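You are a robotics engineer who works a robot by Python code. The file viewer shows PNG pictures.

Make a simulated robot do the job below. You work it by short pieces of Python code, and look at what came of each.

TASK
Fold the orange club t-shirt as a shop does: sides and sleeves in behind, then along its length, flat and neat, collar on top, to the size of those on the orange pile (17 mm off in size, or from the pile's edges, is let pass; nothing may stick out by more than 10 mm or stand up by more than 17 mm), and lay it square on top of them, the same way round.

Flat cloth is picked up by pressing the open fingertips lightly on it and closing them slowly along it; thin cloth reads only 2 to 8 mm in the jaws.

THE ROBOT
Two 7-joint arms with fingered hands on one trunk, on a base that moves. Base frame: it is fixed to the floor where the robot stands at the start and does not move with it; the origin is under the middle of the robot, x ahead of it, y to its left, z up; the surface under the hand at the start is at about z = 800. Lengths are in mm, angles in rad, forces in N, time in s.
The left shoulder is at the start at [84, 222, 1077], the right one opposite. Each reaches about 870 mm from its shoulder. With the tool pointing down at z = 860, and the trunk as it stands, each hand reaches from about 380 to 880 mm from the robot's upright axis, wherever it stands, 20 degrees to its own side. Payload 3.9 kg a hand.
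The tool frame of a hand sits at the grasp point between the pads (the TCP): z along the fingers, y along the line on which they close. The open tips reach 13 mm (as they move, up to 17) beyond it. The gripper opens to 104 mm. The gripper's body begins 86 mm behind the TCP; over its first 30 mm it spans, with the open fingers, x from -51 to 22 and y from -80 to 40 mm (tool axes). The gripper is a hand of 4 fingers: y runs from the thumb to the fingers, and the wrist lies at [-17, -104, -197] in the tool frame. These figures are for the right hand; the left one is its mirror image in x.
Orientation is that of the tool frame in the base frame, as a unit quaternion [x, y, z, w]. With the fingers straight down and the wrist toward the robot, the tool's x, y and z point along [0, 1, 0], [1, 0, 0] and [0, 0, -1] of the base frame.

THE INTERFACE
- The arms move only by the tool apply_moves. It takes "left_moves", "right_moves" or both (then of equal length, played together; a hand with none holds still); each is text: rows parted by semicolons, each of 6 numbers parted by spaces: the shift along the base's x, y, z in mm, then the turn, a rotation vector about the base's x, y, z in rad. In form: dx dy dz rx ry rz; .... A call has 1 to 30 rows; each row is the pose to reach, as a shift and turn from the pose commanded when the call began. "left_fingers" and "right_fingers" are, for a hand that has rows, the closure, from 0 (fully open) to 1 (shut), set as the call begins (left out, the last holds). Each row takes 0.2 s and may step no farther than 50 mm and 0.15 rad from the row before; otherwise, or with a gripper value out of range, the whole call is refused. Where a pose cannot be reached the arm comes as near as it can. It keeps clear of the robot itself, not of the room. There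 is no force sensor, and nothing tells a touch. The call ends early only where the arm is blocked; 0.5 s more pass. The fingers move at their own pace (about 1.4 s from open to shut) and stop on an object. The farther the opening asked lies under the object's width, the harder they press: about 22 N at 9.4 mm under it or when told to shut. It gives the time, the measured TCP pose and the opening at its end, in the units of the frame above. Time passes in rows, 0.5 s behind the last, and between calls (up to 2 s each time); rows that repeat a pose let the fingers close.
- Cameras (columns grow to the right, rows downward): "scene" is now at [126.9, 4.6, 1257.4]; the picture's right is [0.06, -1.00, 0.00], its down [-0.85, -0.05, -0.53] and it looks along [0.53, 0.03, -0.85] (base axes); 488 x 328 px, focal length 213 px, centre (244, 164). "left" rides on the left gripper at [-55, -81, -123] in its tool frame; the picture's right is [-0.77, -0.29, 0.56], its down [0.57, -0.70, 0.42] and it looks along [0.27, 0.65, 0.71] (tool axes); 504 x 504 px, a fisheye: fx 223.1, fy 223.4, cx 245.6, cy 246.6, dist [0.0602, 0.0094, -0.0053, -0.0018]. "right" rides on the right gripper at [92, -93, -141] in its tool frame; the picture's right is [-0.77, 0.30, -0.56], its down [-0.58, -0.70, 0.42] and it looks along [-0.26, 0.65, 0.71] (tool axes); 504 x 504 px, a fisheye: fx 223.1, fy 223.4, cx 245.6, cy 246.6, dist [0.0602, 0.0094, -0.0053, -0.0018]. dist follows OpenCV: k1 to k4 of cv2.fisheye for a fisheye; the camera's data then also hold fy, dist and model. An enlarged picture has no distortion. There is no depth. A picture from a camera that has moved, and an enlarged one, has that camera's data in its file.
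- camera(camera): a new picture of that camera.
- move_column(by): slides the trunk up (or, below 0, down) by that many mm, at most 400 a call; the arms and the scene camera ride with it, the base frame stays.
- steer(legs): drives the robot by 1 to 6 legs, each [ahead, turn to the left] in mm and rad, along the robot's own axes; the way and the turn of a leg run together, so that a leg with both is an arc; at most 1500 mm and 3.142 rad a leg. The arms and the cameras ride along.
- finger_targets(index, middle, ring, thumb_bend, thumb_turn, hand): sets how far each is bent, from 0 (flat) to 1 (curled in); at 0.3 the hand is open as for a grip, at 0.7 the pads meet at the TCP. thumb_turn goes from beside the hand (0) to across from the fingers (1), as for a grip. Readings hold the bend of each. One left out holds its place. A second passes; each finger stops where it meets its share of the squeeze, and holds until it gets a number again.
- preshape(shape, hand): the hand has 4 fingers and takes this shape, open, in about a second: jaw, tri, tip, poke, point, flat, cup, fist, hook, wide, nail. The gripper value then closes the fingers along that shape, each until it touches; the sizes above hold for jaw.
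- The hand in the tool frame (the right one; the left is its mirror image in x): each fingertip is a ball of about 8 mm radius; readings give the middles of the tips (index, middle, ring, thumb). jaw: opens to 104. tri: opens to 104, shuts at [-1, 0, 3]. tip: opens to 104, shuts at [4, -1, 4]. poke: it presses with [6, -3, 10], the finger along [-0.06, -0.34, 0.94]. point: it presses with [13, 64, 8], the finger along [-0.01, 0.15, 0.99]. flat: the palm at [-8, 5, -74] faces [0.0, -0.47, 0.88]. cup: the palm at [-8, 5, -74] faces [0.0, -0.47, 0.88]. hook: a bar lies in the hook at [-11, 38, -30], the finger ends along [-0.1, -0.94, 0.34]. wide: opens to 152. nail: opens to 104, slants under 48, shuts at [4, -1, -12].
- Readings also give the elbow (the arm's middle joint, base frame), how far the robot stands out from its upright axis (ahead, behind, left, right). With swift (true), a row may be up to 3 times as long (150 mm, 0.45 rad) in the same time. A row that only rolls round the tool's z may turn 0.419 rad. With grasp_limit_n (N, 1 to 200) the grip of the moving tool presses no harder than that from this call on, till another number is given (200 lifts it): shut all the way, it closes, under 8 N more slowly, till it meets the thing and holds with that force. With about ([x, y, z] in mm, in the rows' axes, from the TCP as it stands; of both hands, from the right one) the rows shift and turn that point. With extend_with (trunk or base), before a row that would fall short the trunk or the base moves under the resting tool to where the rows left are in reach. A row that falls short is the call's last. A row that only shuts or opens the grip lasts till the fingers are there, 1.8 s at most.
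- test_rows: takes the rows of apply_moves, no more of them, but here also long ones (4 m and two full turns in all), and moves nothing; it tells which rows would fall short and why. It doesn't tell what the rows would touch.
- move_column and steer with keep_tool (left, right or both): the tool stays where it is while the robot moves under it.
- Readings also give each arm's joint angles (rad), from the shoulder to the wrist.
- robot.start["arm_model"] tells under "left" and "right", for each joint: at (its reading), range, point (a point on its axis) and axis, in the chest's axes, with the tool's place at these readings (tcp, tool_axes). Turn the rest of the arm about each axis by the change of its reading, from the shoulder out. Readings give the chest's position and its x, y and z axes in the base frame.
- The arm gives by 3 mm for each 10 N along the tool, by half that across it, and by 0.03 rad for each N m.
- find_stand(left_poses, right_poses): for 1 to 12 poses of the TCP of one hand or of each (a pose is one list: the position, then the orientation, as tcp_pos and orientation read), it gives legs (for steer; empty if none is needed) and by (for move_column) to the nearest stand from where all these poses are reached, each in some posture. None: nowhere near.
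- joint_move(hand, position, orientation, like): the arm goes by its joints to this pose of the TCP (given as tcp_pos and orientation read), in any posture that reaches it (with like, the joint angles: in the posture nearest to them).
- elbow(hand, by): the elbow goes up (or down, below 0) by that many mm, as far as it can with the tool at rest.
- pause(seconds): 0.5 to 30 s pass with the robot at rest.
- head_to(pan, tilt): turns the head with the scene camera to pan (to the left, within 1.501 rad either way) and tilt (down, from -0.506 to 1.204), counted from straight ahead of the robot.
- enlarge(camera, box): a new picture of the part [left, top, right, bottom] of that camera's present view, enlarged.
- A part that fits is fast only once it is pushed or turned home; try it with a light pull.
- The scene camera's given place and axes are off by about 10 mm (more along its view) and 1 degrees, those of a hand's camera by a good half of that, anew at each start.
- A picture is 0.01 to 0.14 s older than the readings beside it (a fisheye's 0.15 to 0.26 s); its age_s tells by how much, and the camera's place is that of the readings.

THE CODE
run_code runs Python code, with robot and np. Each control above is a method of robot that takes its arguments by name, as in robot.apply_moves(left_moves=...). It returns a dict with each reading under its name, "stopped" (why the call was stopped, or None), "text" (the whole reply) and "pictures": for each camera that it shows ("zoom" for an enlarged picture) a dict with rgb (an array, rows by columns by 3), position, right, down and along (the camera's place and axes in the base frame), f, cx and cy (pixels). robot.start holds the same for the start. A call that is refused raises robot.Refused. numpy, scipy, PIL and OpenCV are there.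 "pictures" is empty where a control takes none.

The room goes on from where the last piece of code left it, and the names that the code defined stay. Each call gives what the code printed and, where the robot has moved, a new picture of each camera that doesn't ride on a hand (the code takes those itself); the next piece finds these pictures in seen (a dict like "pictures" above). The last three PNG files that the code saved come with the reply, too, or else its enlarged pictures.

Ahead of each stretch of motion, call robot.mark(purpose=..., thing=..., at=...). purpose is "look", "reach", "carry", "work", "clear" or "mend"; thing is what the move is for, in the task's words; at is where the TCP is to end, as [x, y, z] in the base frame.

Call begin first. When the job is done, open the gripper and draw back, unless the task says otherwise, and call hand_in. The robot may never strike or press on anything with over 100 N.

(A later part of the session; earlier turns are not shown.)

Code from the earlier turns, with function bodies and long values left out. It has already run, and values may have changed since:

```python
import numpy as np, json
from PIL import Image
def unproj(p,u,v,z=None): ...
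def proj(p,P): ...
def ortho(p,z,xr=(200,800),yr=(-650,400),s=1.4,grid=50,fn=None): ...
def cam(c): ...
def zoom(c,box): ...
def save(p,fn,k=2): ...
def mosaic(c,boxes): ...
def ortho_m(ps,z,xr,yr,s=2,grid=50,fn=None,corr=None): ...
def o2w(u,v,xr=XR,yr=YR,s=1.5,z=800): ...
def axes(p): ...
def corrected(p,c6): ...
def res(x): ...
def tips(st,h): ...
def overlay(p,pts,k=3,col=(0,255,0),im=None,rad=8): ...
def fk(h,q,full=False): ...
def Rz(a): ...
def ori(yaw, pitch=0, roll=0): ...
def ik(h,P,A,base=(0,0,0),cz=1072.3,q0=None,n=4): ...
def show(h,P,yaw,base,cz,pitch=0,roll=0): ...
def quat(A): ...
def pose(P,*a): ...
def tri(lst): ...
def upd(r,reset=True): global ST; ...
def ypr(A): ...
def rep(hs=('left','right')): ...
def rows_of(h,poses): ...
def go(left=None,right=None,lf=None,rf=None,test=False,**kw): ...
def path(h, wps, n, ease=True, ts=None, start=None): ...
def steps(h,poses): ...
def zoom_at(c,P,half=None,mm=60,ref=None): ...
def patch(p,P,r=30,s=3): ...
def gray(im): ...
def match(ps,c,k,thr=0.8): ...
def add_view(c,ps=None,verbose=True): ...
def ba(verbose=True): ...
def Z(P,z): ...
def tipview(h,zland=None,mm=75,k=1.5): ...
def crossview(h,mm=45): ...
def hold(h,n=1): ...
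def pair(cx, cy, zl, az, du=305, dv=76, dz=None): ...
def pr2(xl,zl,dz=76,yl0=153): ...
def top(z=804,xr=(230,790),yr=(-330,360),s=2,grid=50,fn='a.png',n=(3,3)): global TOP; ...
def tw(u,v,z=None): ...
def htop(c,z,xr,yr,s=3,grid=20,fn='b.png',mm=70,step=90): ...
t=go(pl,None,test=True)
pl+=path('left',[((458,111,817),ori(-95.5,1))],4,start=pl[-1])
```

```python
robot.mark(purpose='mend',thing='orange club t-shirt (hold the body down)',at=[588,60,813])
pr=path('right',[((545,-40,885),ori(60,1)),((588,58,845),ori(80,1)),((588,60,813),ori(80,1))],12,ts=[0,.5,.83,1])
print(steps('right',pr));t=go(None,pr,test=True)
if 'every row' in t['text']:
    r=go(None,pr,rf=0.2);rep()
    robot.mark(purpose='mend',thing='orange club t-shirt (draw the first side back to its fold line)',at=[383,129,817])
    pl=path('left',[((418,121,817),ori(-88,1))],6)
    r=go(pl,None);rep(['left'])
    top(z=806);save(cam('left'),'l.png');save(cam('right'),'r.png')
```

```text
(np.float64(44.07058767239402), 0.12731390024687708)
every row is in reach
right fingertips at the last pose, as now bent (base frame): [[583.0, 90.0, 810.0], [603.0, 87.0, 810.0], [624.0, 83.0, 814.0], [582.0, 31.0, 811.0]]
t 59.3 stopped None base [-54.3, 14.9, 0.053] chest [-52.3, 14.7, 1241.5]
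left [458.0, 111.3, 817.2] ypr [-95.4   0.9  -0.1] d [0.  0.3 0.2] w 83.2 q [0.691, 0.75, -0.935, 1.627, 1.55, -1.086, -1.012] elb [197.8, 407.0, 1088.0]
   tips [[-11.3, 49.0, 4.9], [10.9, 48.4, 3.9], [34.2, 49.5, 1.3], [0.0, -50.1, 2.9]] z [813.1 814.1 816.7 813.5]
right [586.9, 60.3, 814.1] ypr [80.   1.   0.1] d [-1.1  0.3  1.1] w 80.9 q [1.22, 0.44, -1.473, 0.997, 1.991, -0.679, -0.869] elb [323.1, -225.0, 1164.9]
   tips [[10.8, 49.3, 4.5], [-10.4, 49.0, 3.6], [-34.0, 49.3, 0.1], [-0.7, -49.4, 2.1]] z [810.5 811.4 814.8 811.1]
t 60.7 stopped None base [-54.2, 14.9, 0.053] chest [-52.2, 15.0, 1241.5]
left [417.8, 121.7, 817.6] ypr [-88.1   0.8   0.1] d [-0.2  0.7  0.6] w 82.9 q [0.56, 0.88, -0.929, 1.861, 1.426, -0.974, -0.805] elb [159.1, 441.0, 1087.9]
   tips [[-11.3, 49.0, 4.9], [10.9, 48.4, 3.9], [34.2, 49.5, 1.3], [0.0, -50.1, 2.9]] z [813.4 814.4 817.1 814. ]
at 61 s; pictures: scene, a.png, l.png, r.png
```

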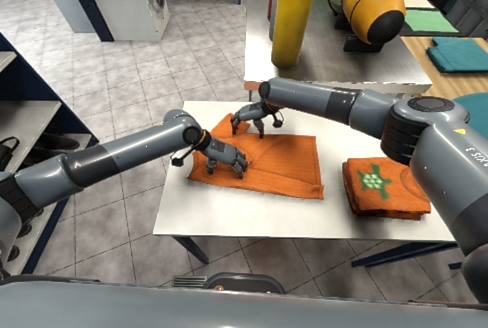

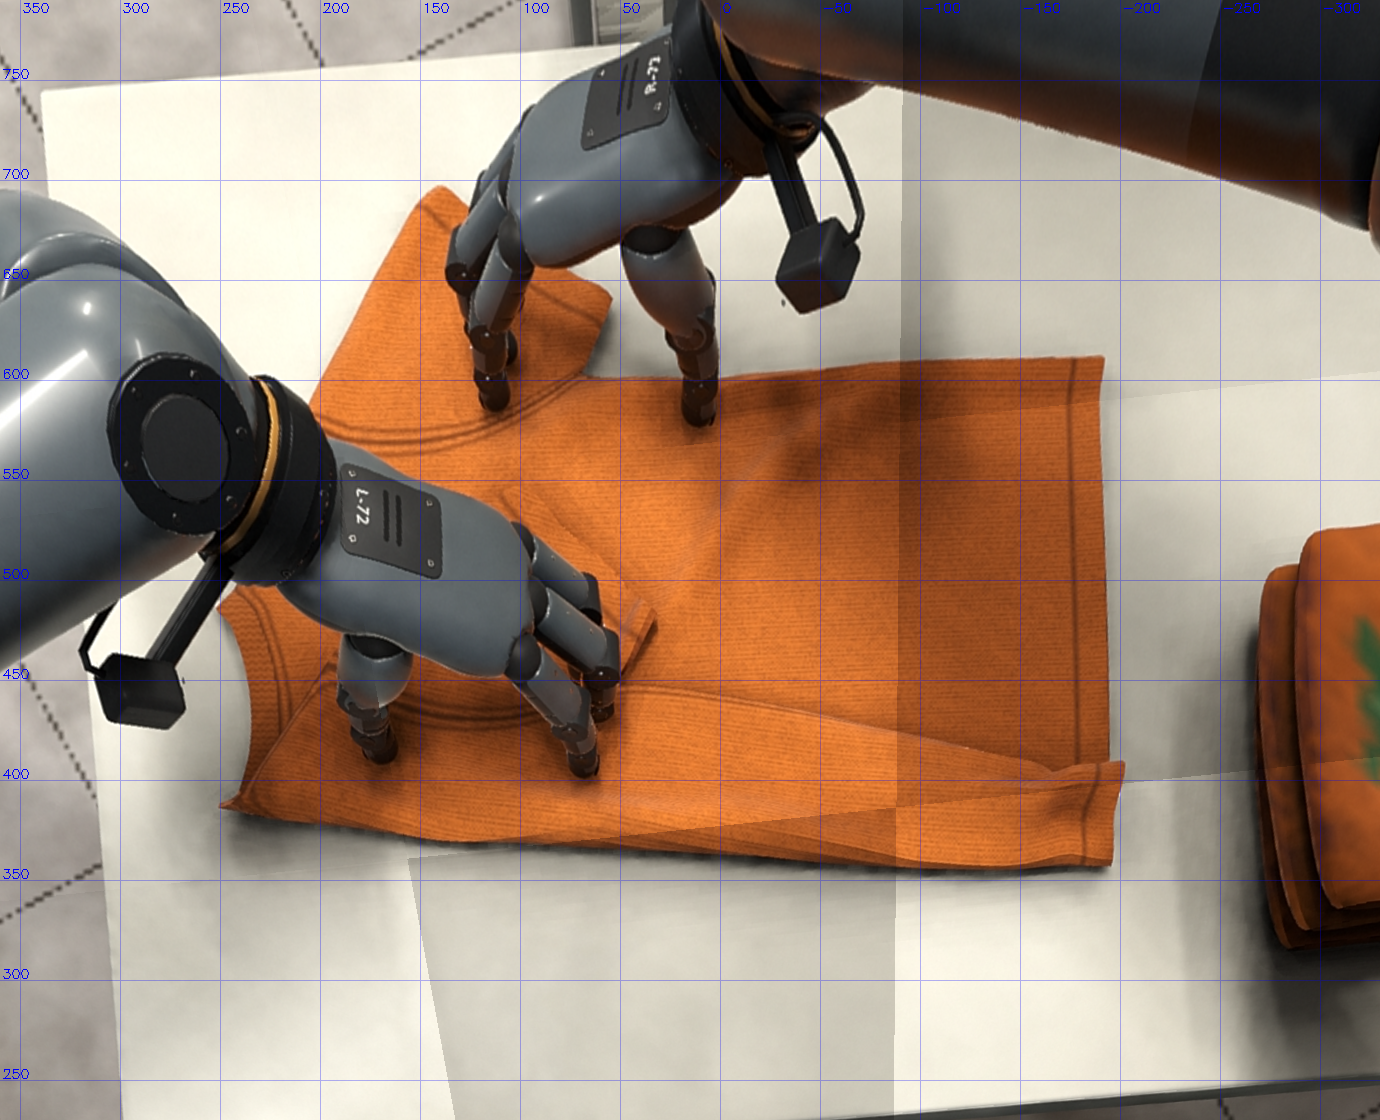

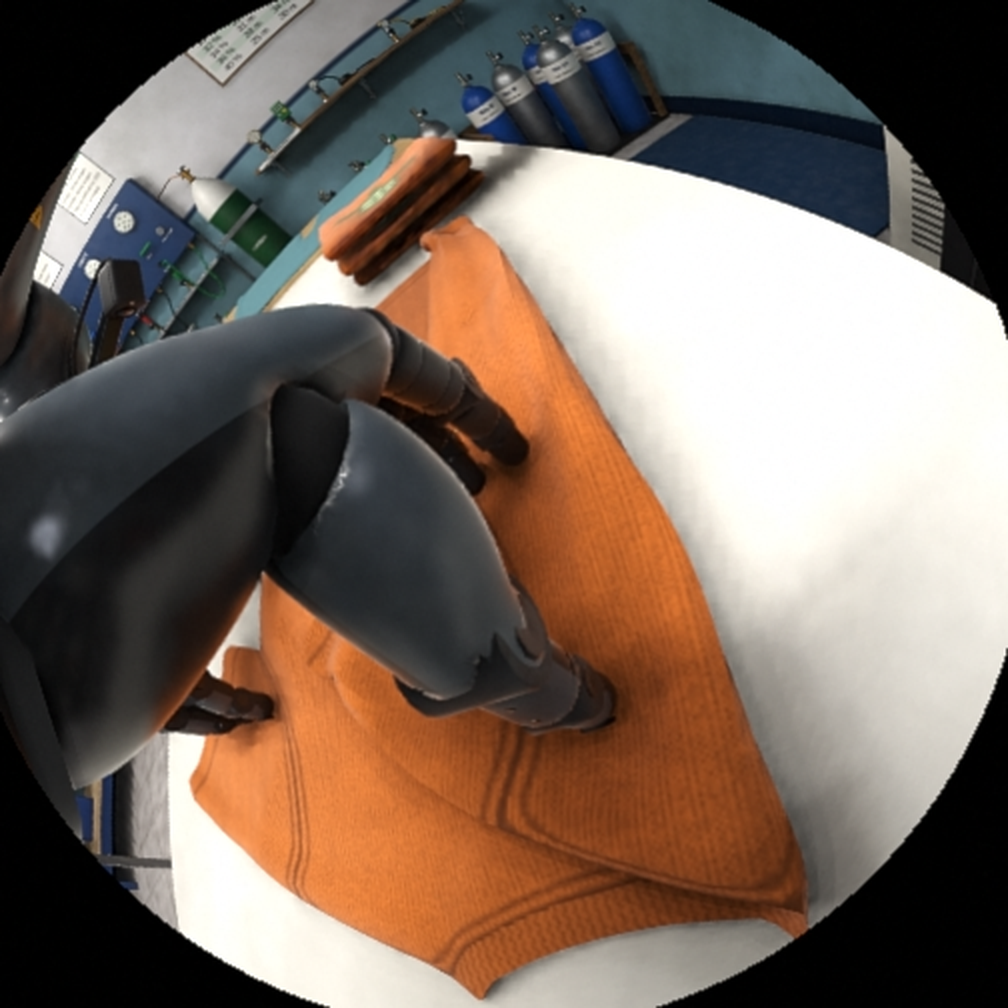

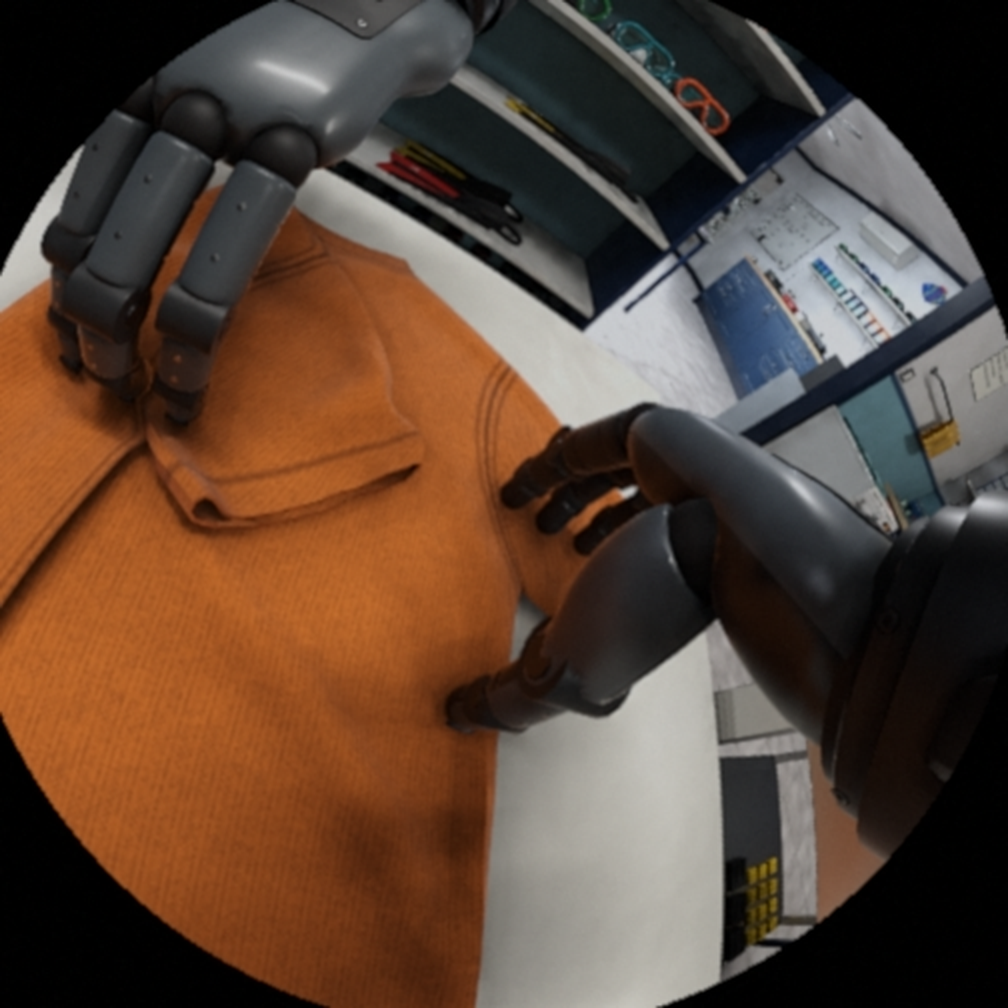

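```python
pl=path('left',[((424,122,826),ori(-92,0.5)),((441,124,825),ori(-104,0.3)),((441,124,816.3),ori(-104,0.3))],6,ts=[0,.3,.72,1])
pl+=path('left',[((397,133.5,816.3),ori(-87.5,0.3))],7,start=pl[-1])
print(steps('left',pl))
r=go(pl,None);rep(['left'])
top(z=806);save(cam('left'),'l.png');save(cam('right'),'r.png')
```

```text
(np.float64(9.78340489491186), 0.10687167890090832)
t 64.1 stopped None base [-54.2, 14.9, 0.053] chest [-52.2, 14.9, 1241.5]
left [397.1, 133.9, 817.0] ypr [-87.4   0.5  -0. ] d [0.1 0.4 0.7] w 83.5 q [0.501, 0.941, -0.915, 1.941, 1.403, -0.956, -0.778] elb [141.0, 454.9, 1092.0]
   tips [[-11.3, 49.0, 4.9], [10.6, 49.9, 3.5], [34.2, 49.5, 1.3], [0.0, -50.1, 2.9]] z [812.5 813.9 816.1 813.7]
at 64 s; pictures: scene, a.png, l.png, r.png
```

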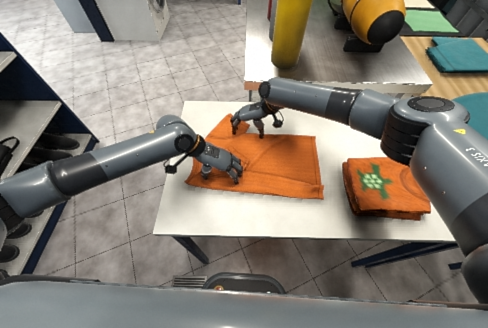

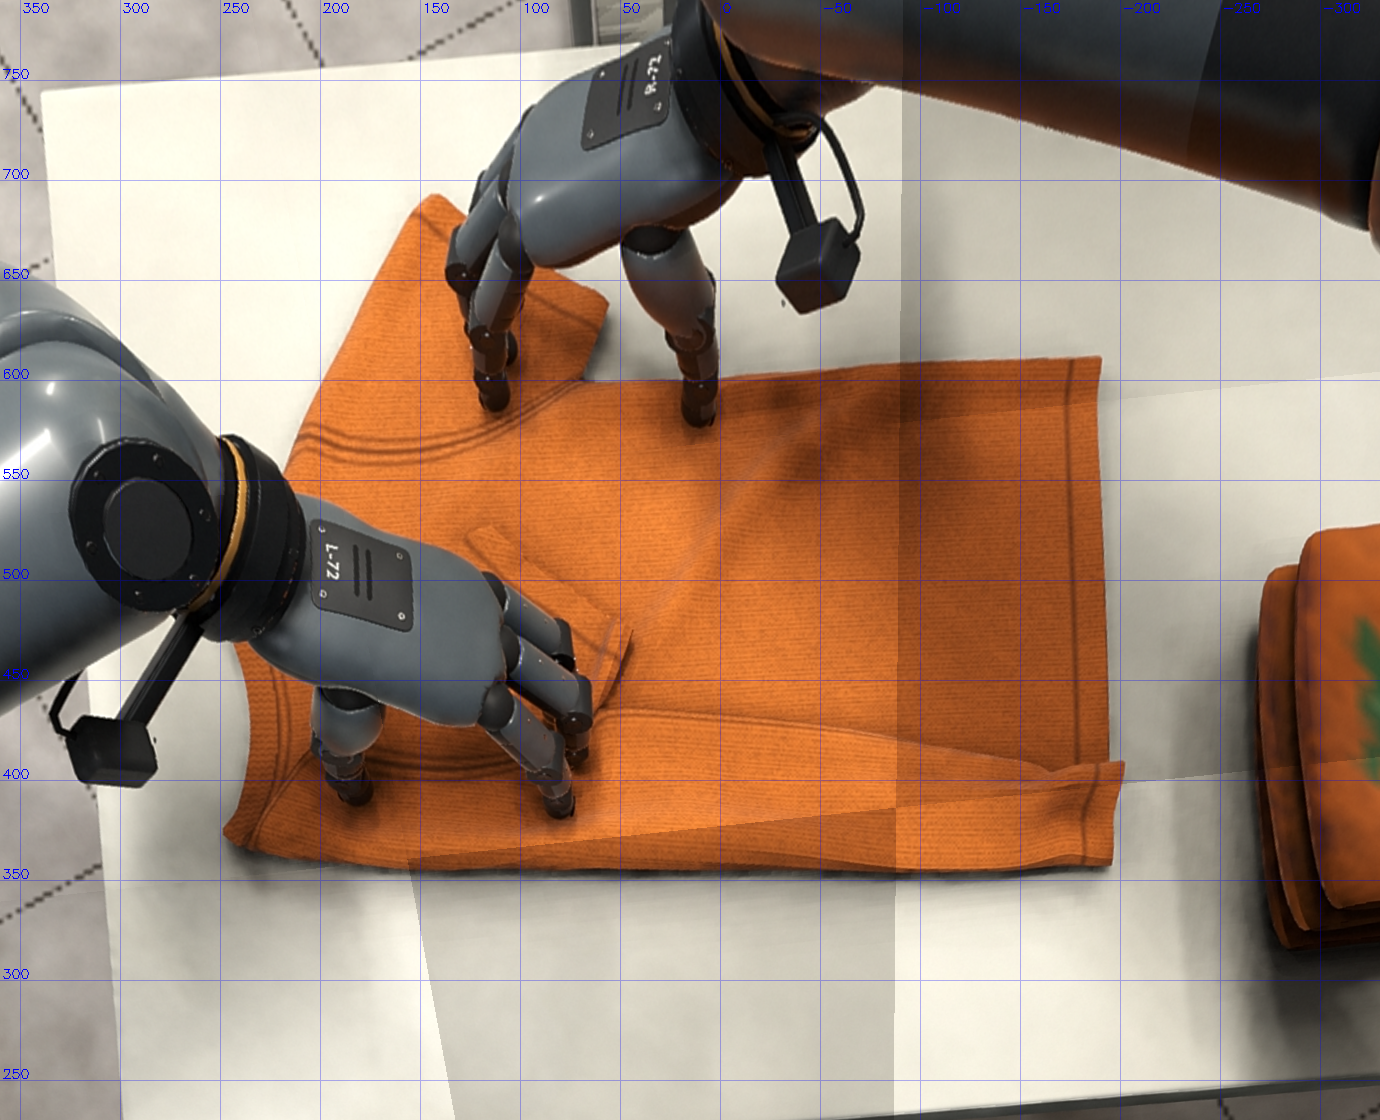

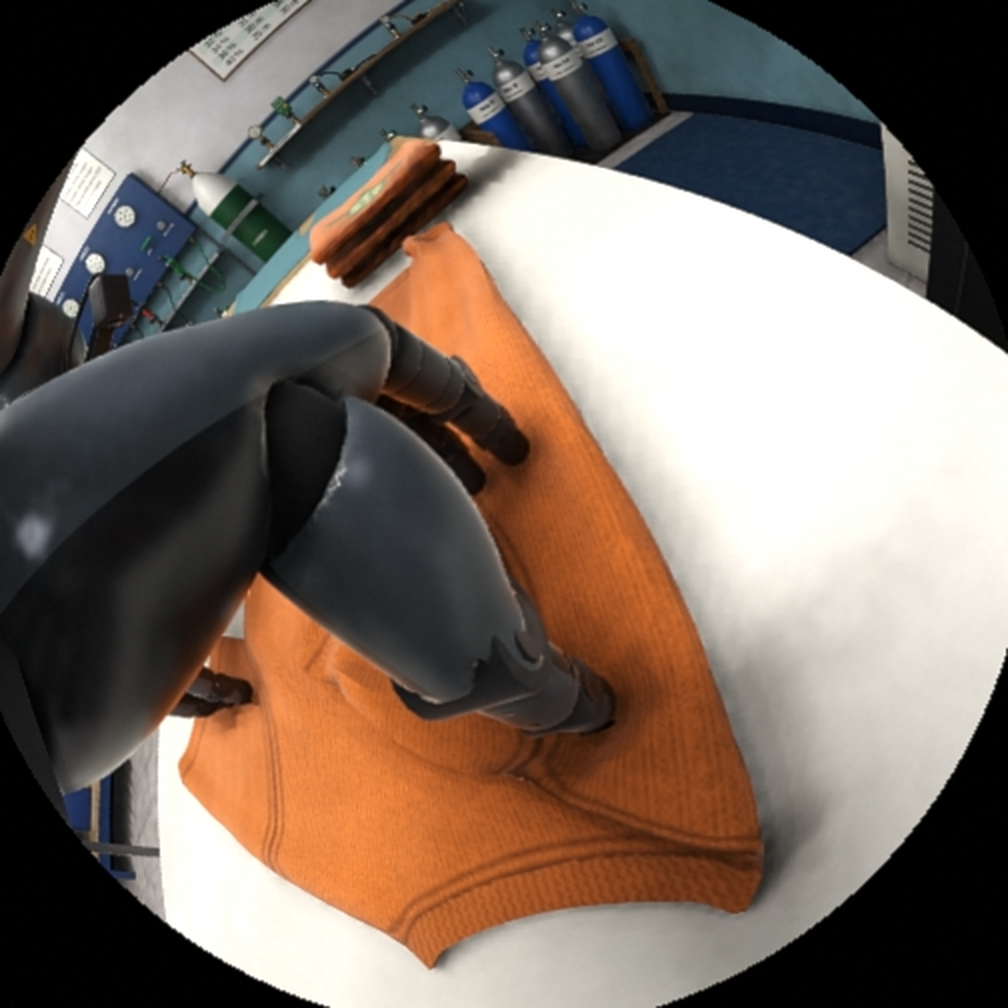

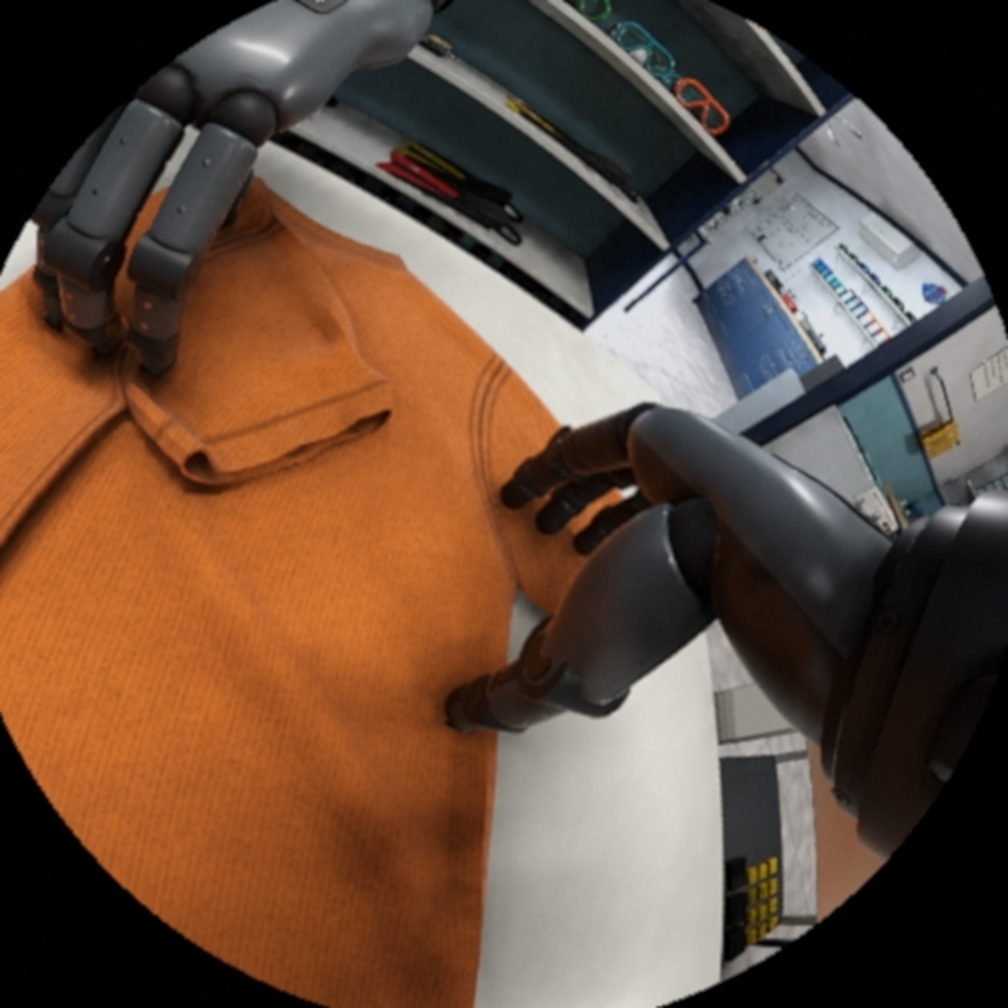

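```python
pl=path('left',[((367,138,816.2),ori(-79.5,0.3))],6)
r=go(pl,None);rep(['left'])
top(z=806);save(cam('left'),'l.png');save(cam('right'),'r.png')
```

```text
t 65.6 stopped None base [-54.2, 14.9, 0.053] chest [-52.1, 14.9, 1241.3]
left [366.9, 138.2, 816.9] ypr [-79.6   0.2   0.1] d [-0.1  0.2  0.7] w 82.6 q [0.4, 1.03, -0.927, 2.094, 1.236, -0.85, -0.555] elb [110.0, 474.1, 1098.0]
   tips [[-11.3, 49.0, 4.9], [10.6, 49.9, 3.5], [34.2, 49.5, 1.3], [0.0, -50.1, 2.9]] z [812.2 813.6 815.9 813.8]
at 66 s; pictures: scene, a.png, l.png, r.png
```

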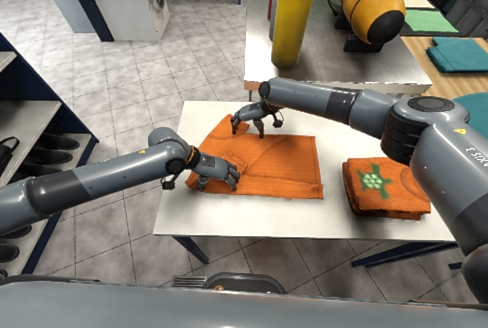

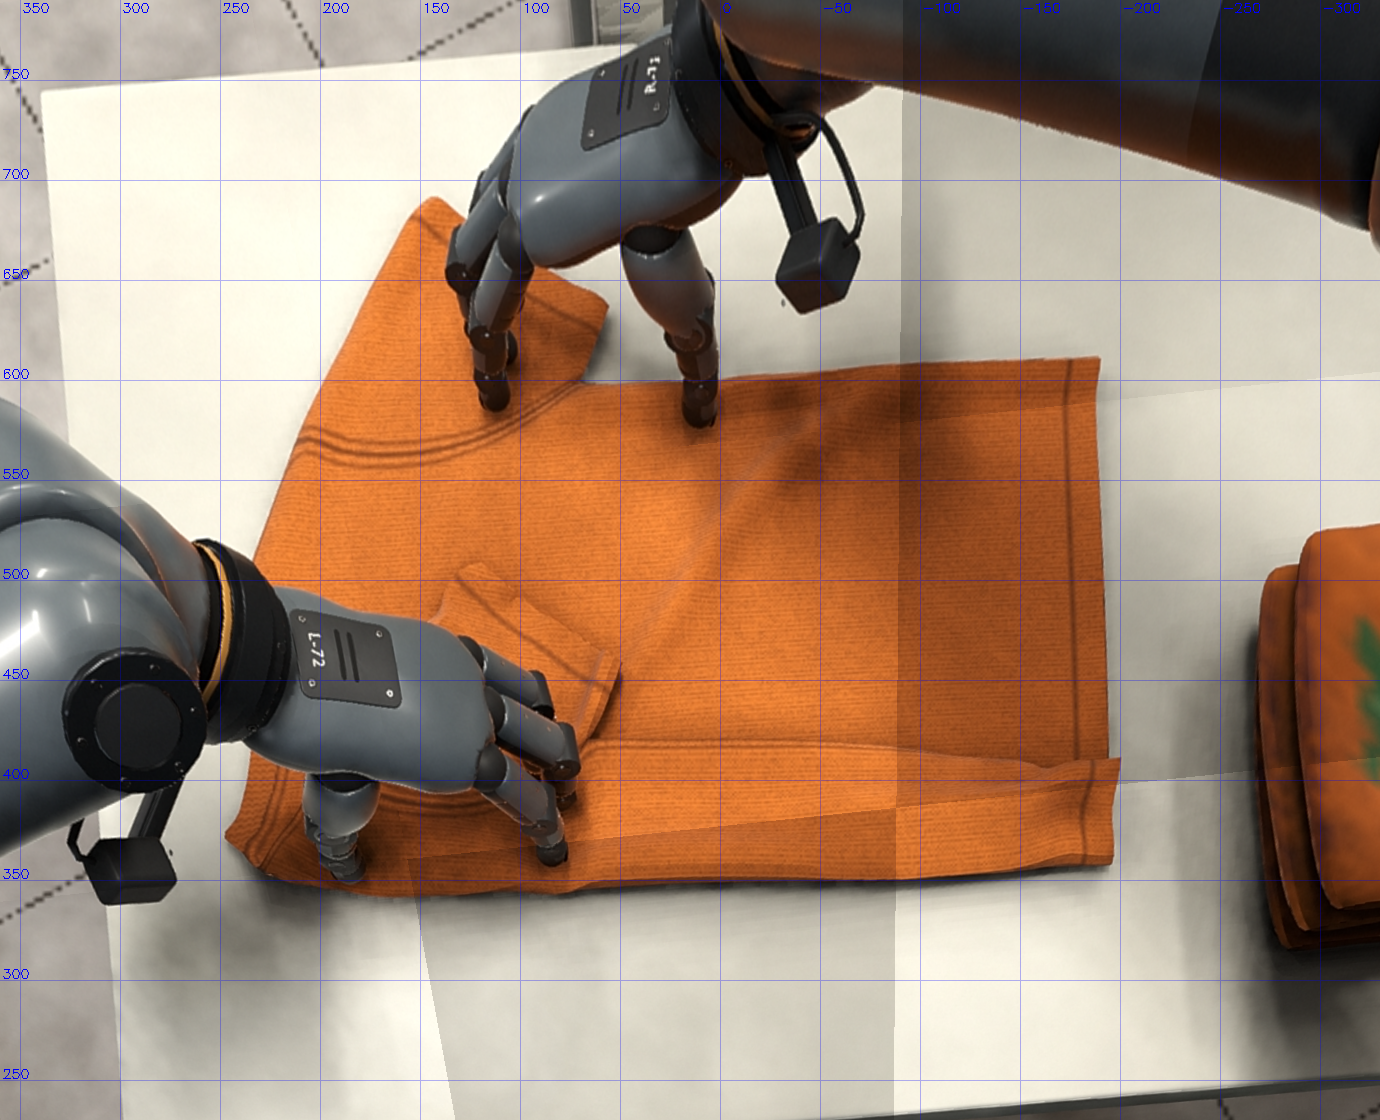

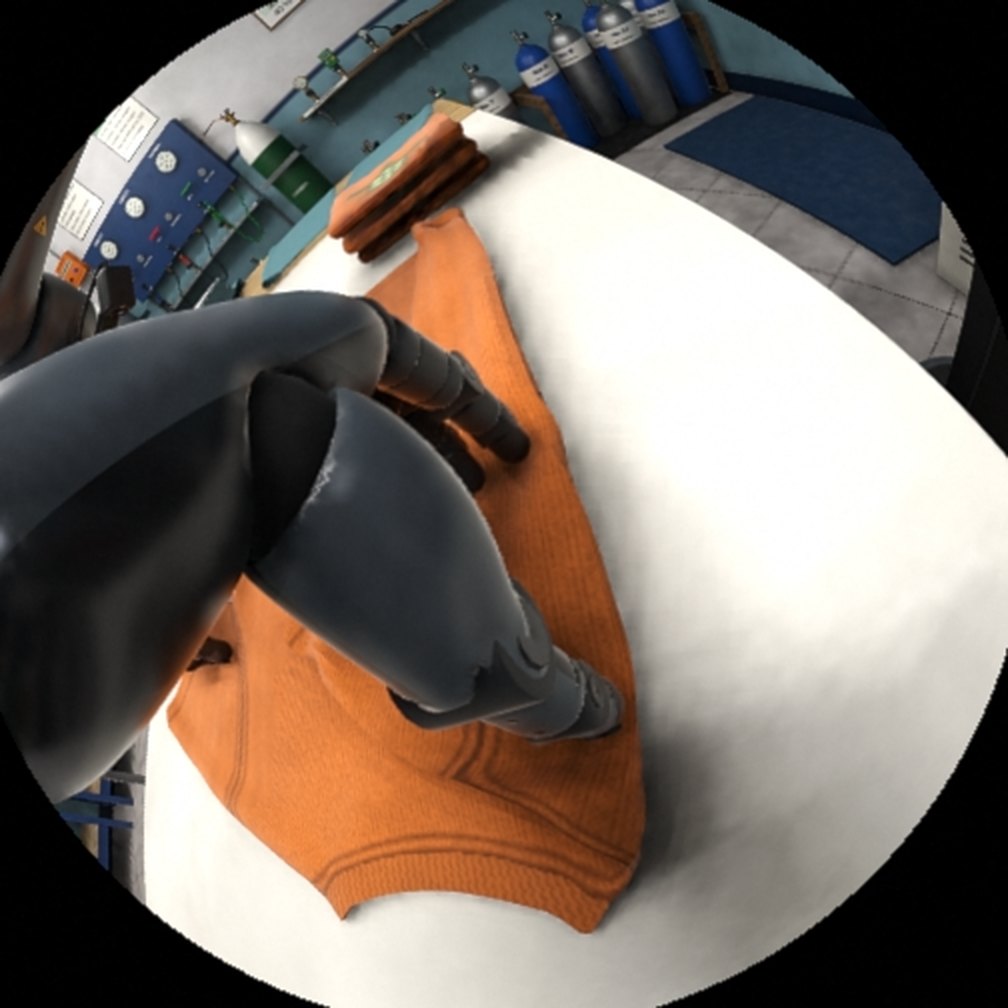

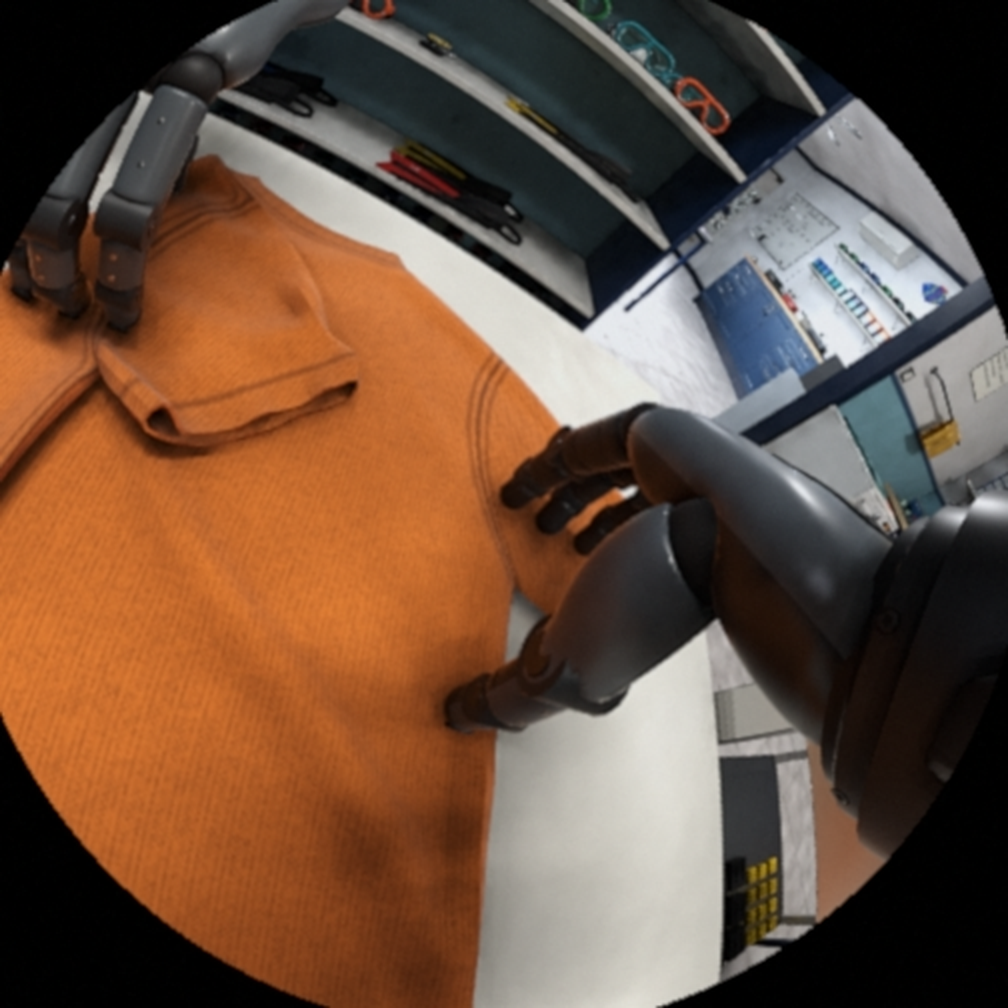

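```python
robot.mark(purpose='reach',thing='orange club t-shirt (far sleeve and hem corner)',at=[654,137,812])
pl=path('left',[((368,138,840),ori(-79)),((430,150,875),ori(-58)),((590,142,872),ori(-15)),((654,137,838),ori(0))],17,ts=[0,.14,.38,.78,1])
pr=path('right',[((587,60,838),ori(79)),((586,5,870),ori(58)),((582,-135,868),ori(14)),((581,-168,838),ori(0))],17,ts=[0,.14,.38,.78,1])
print(steps('left',pl),steps('right',pr));t=go(pl,pr,test=True)
if 'every row' in t['text']:
    r=go(pl[:3],pr[:3]); r=go(pl[3:],pr[3:],lf=0.71,rf=0.71);rep()
    top(z=805)
    Image.fromarray(np.hstack([tipview('left',804,mm=65),tipview('right',804,mm=65)])).save('b.png')
    save(cam('left'),'l.png')
```

```text
(np.float64(30.028819442051006), 0.12850883191054183) (np.float64(27.83558129508797), 0.13149740939683344)
every row is in reach
left fingertips at the last pose, as now bent (base frame): [[703.0, 126.0, 834.0], [704.0, 148.0, 834.0], [704.0, 171.0, 837.0], [604.0, 137.0, 835.0]]
right fingertips at the last pose, as now bent (base frame): [[629.0, -157.0, 835.0], [629.0, -179.0, 835.0], [629.0, -202.0, 839.0], [529.0, -168.0, 836.0]]
t 70.1 stopped None base [-54.3, 14.9, 0.053] chest [-51.8, 14.7, 1242.9]
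left [653.9, 137.1, 838.2] ypr [ 0.2 -0.2 -0.2] d [-0.1  0.1  0.2] w 29.3 q [0.773, 0.363, -0.843, 1.145, 0.356, -0.991, 0.827] elb [235.1, 303.9, 1061.8]
   tips [[-9.1, 21.7, 3.7], [10.8, 21.7, 3.5], [31.1, 23.2, 0.4], [-0.2, -23.9, 3.1]] z [834.5 834.6 837.6 835.2]
right [580.3, -168.3, 838.7] ypr [-0.   0.1  0.1] d [-0.7 -0.3  0.7] w 31.0 q [1.058, 1.084, -1.641, 1.721, 0.483, -0.756, 1.555] elb [251.8, -398.9, 1199.1]
   tips [[8.8, 22.3, 3.8], [-10.8, 23.3, 4.2], [-31.0, 22.9, 0.4], [-0.5, -23.1, 3.5]] z [834.9 834.5 838.3 835.2]
at 70 s; pictures: scene, a.png, b.png, l.png
```

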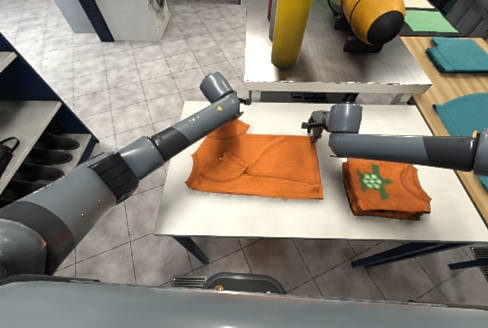

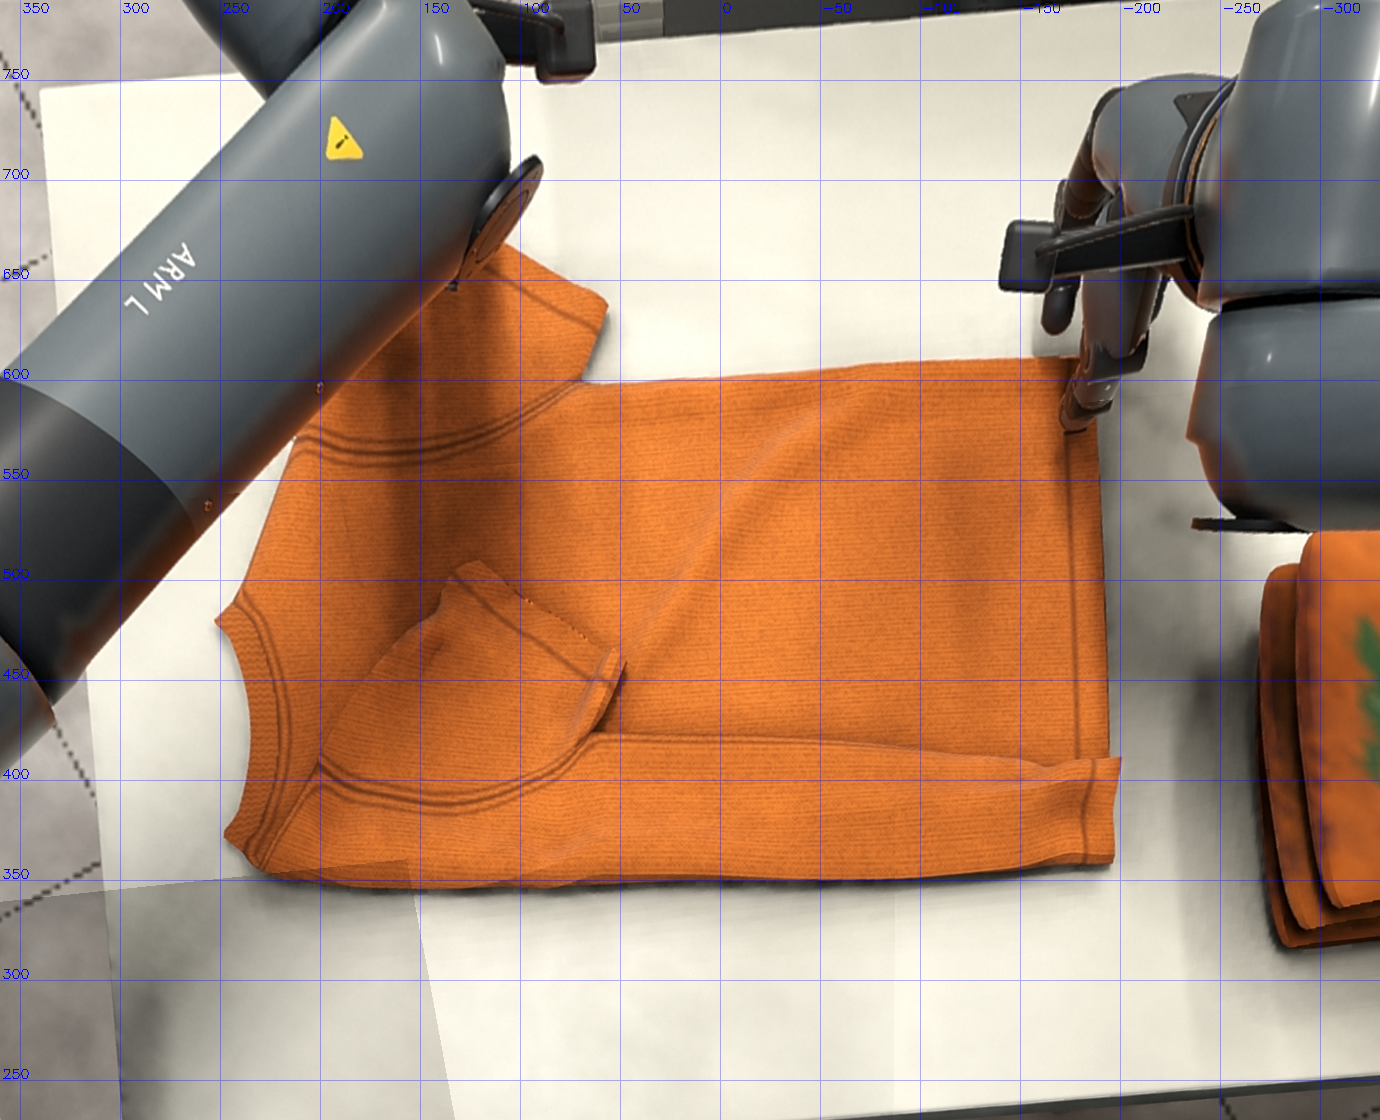

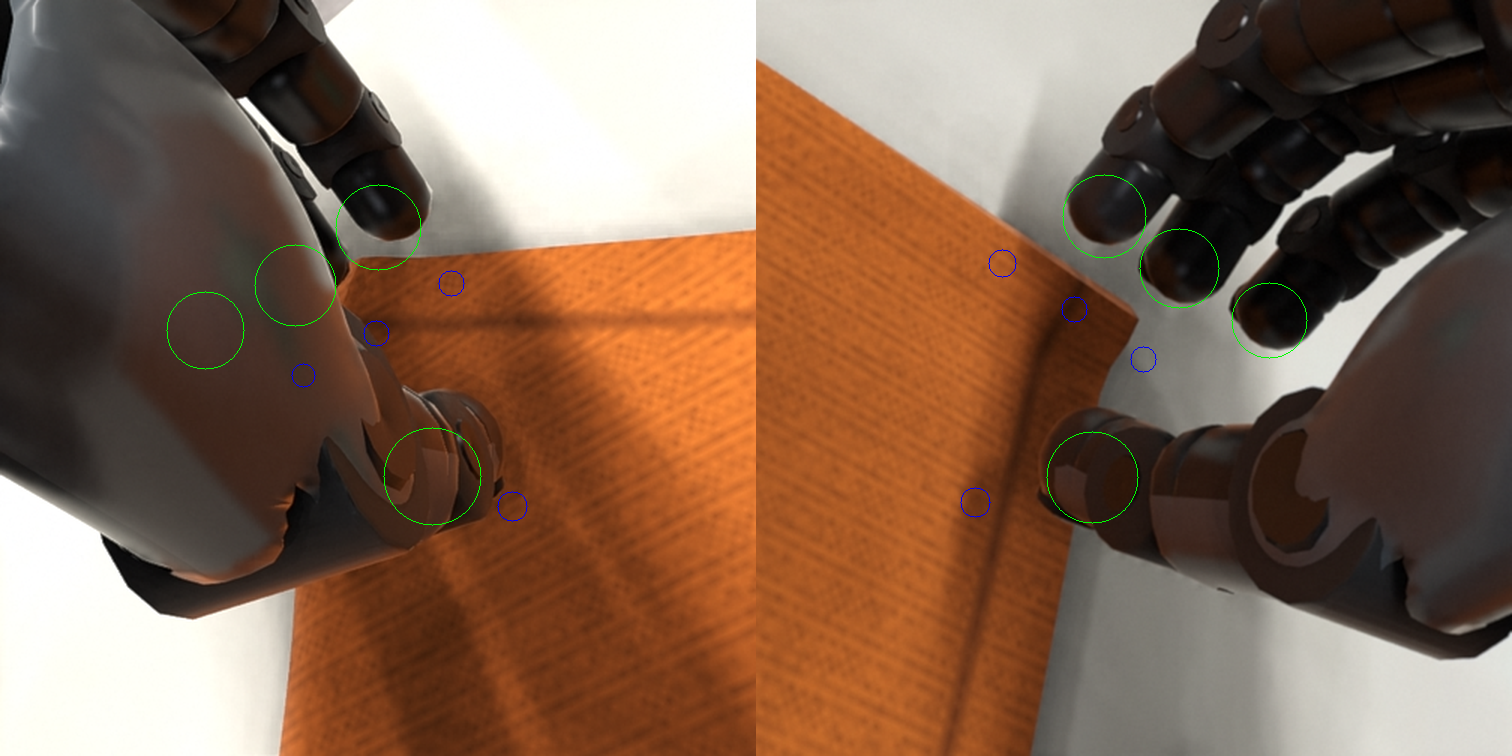

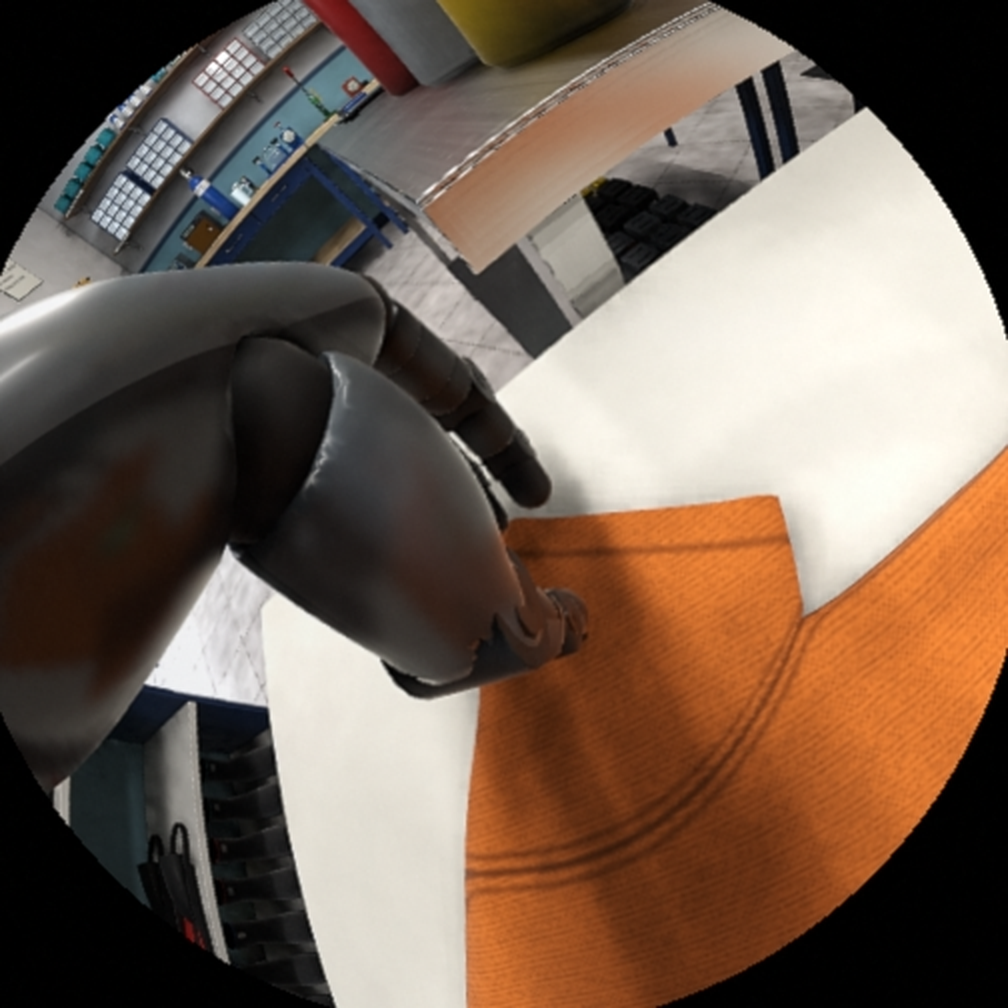

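```python
pl=path('left',[((653,140,820),ori(0)),((653,140,812),ori(0))],4,ts=[0,.55,1]);pr=path('right',[((582,-168,820),ori(0)),((582,-168,812),ori(0))],4,ts=[0,.55,1])
r=go(pl,pr);rep()
pl=[((653-d,140,812),ori(0)) for d in(4,8,11,13)];pr=[((582-d,-168,812),ori(0)) for d in(4,8,11,13)]
r=go(pl,pr,lf=1,rf=1,grasp_limit_n=7);rep()
Image.fromarray(np.hstack([tipview('left',None,mm=55),tipview('right',None,mm=55)])).save('b.png')
save(crossview('left',60),'c.png',2);top(z=805);
```

```text
t 71.4 stopped None base [-54.2, 14.9, 0.053] chest [-53.3, 15.2, 1241.2]
left [653.3, 140.2, 815.5] ypr [0.  0.2 0. ] d [0.3 0.2 3.5] w 29.3 q [0.763, 0.342, -0.857, 1.084, 0.335, -0.929, 0.833] elb [233.0, 298.9, 1056.0]
   tips [[-9.1, 21.7, 3.7], [10.8, 21.7, 3.5], [31.1, 23.2, 0.4], [-0.2, -23.9, 3.1]] z [811.9 812.1 815.2 812.3]
right [581.3, -167.2, 814.5] ypr [0.2 0.2 0.1] d [-0.7  0.8  2.5] w 31.3 q [1.038, 1.038, -1.669, 1.651, 0.44, -0.719, 1.593] elb [256.1, -390.8, 1185.9]
   tips [[8.8, 22.3, 3.8], [-10.8, 23.3, 4.2], [-31.0, 22.9, 0.4], [-0.2, -23.8, 1.6]] z [810.8 810.4 814.2 812.8]
t 72.8 stopped None base [-54.2, 14.9, 0.053] chest [-53.3, 14.9, 1241.1]
left [640.2, 139.3, 815.8] ypr [ 0.   0.1 -0.2] d [ 0.2 -0.7  3.8] w 0.0 q [0.721, 0.367, -0.85, 1.164, 0.311, -0.96, 0.85] elb [223.9, 308.0, 1049.1]
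   tips [[-7.0, 4.4, 5.3], [11.0, 7.2, 3.3], [30.7, 7.3, 0.1], [0.6, -10.6, 4.0]] z [810.5 812.5 815.6 811.8]
right [567.4, -168.1, 814.3] ypr [-0.   0.2  0.1] d [-1.6 -0.1  2.3] w 8.1 q [1.019, 1.066, -1.663, 1.703, 0.407, -0.74, 1.614] elb [249.0, -397.9, 1187.0]
   tips [[8.1, 10.4, 4.0], [-11.4, 9.6, 4.2], [-29.9, 5.5, 0.7], [-0.5, -12.5, 4.3]] z [810.4 810.1 813.6 809.9]
at 74 s; pictures: scene, b.png, c.png, a.png
```

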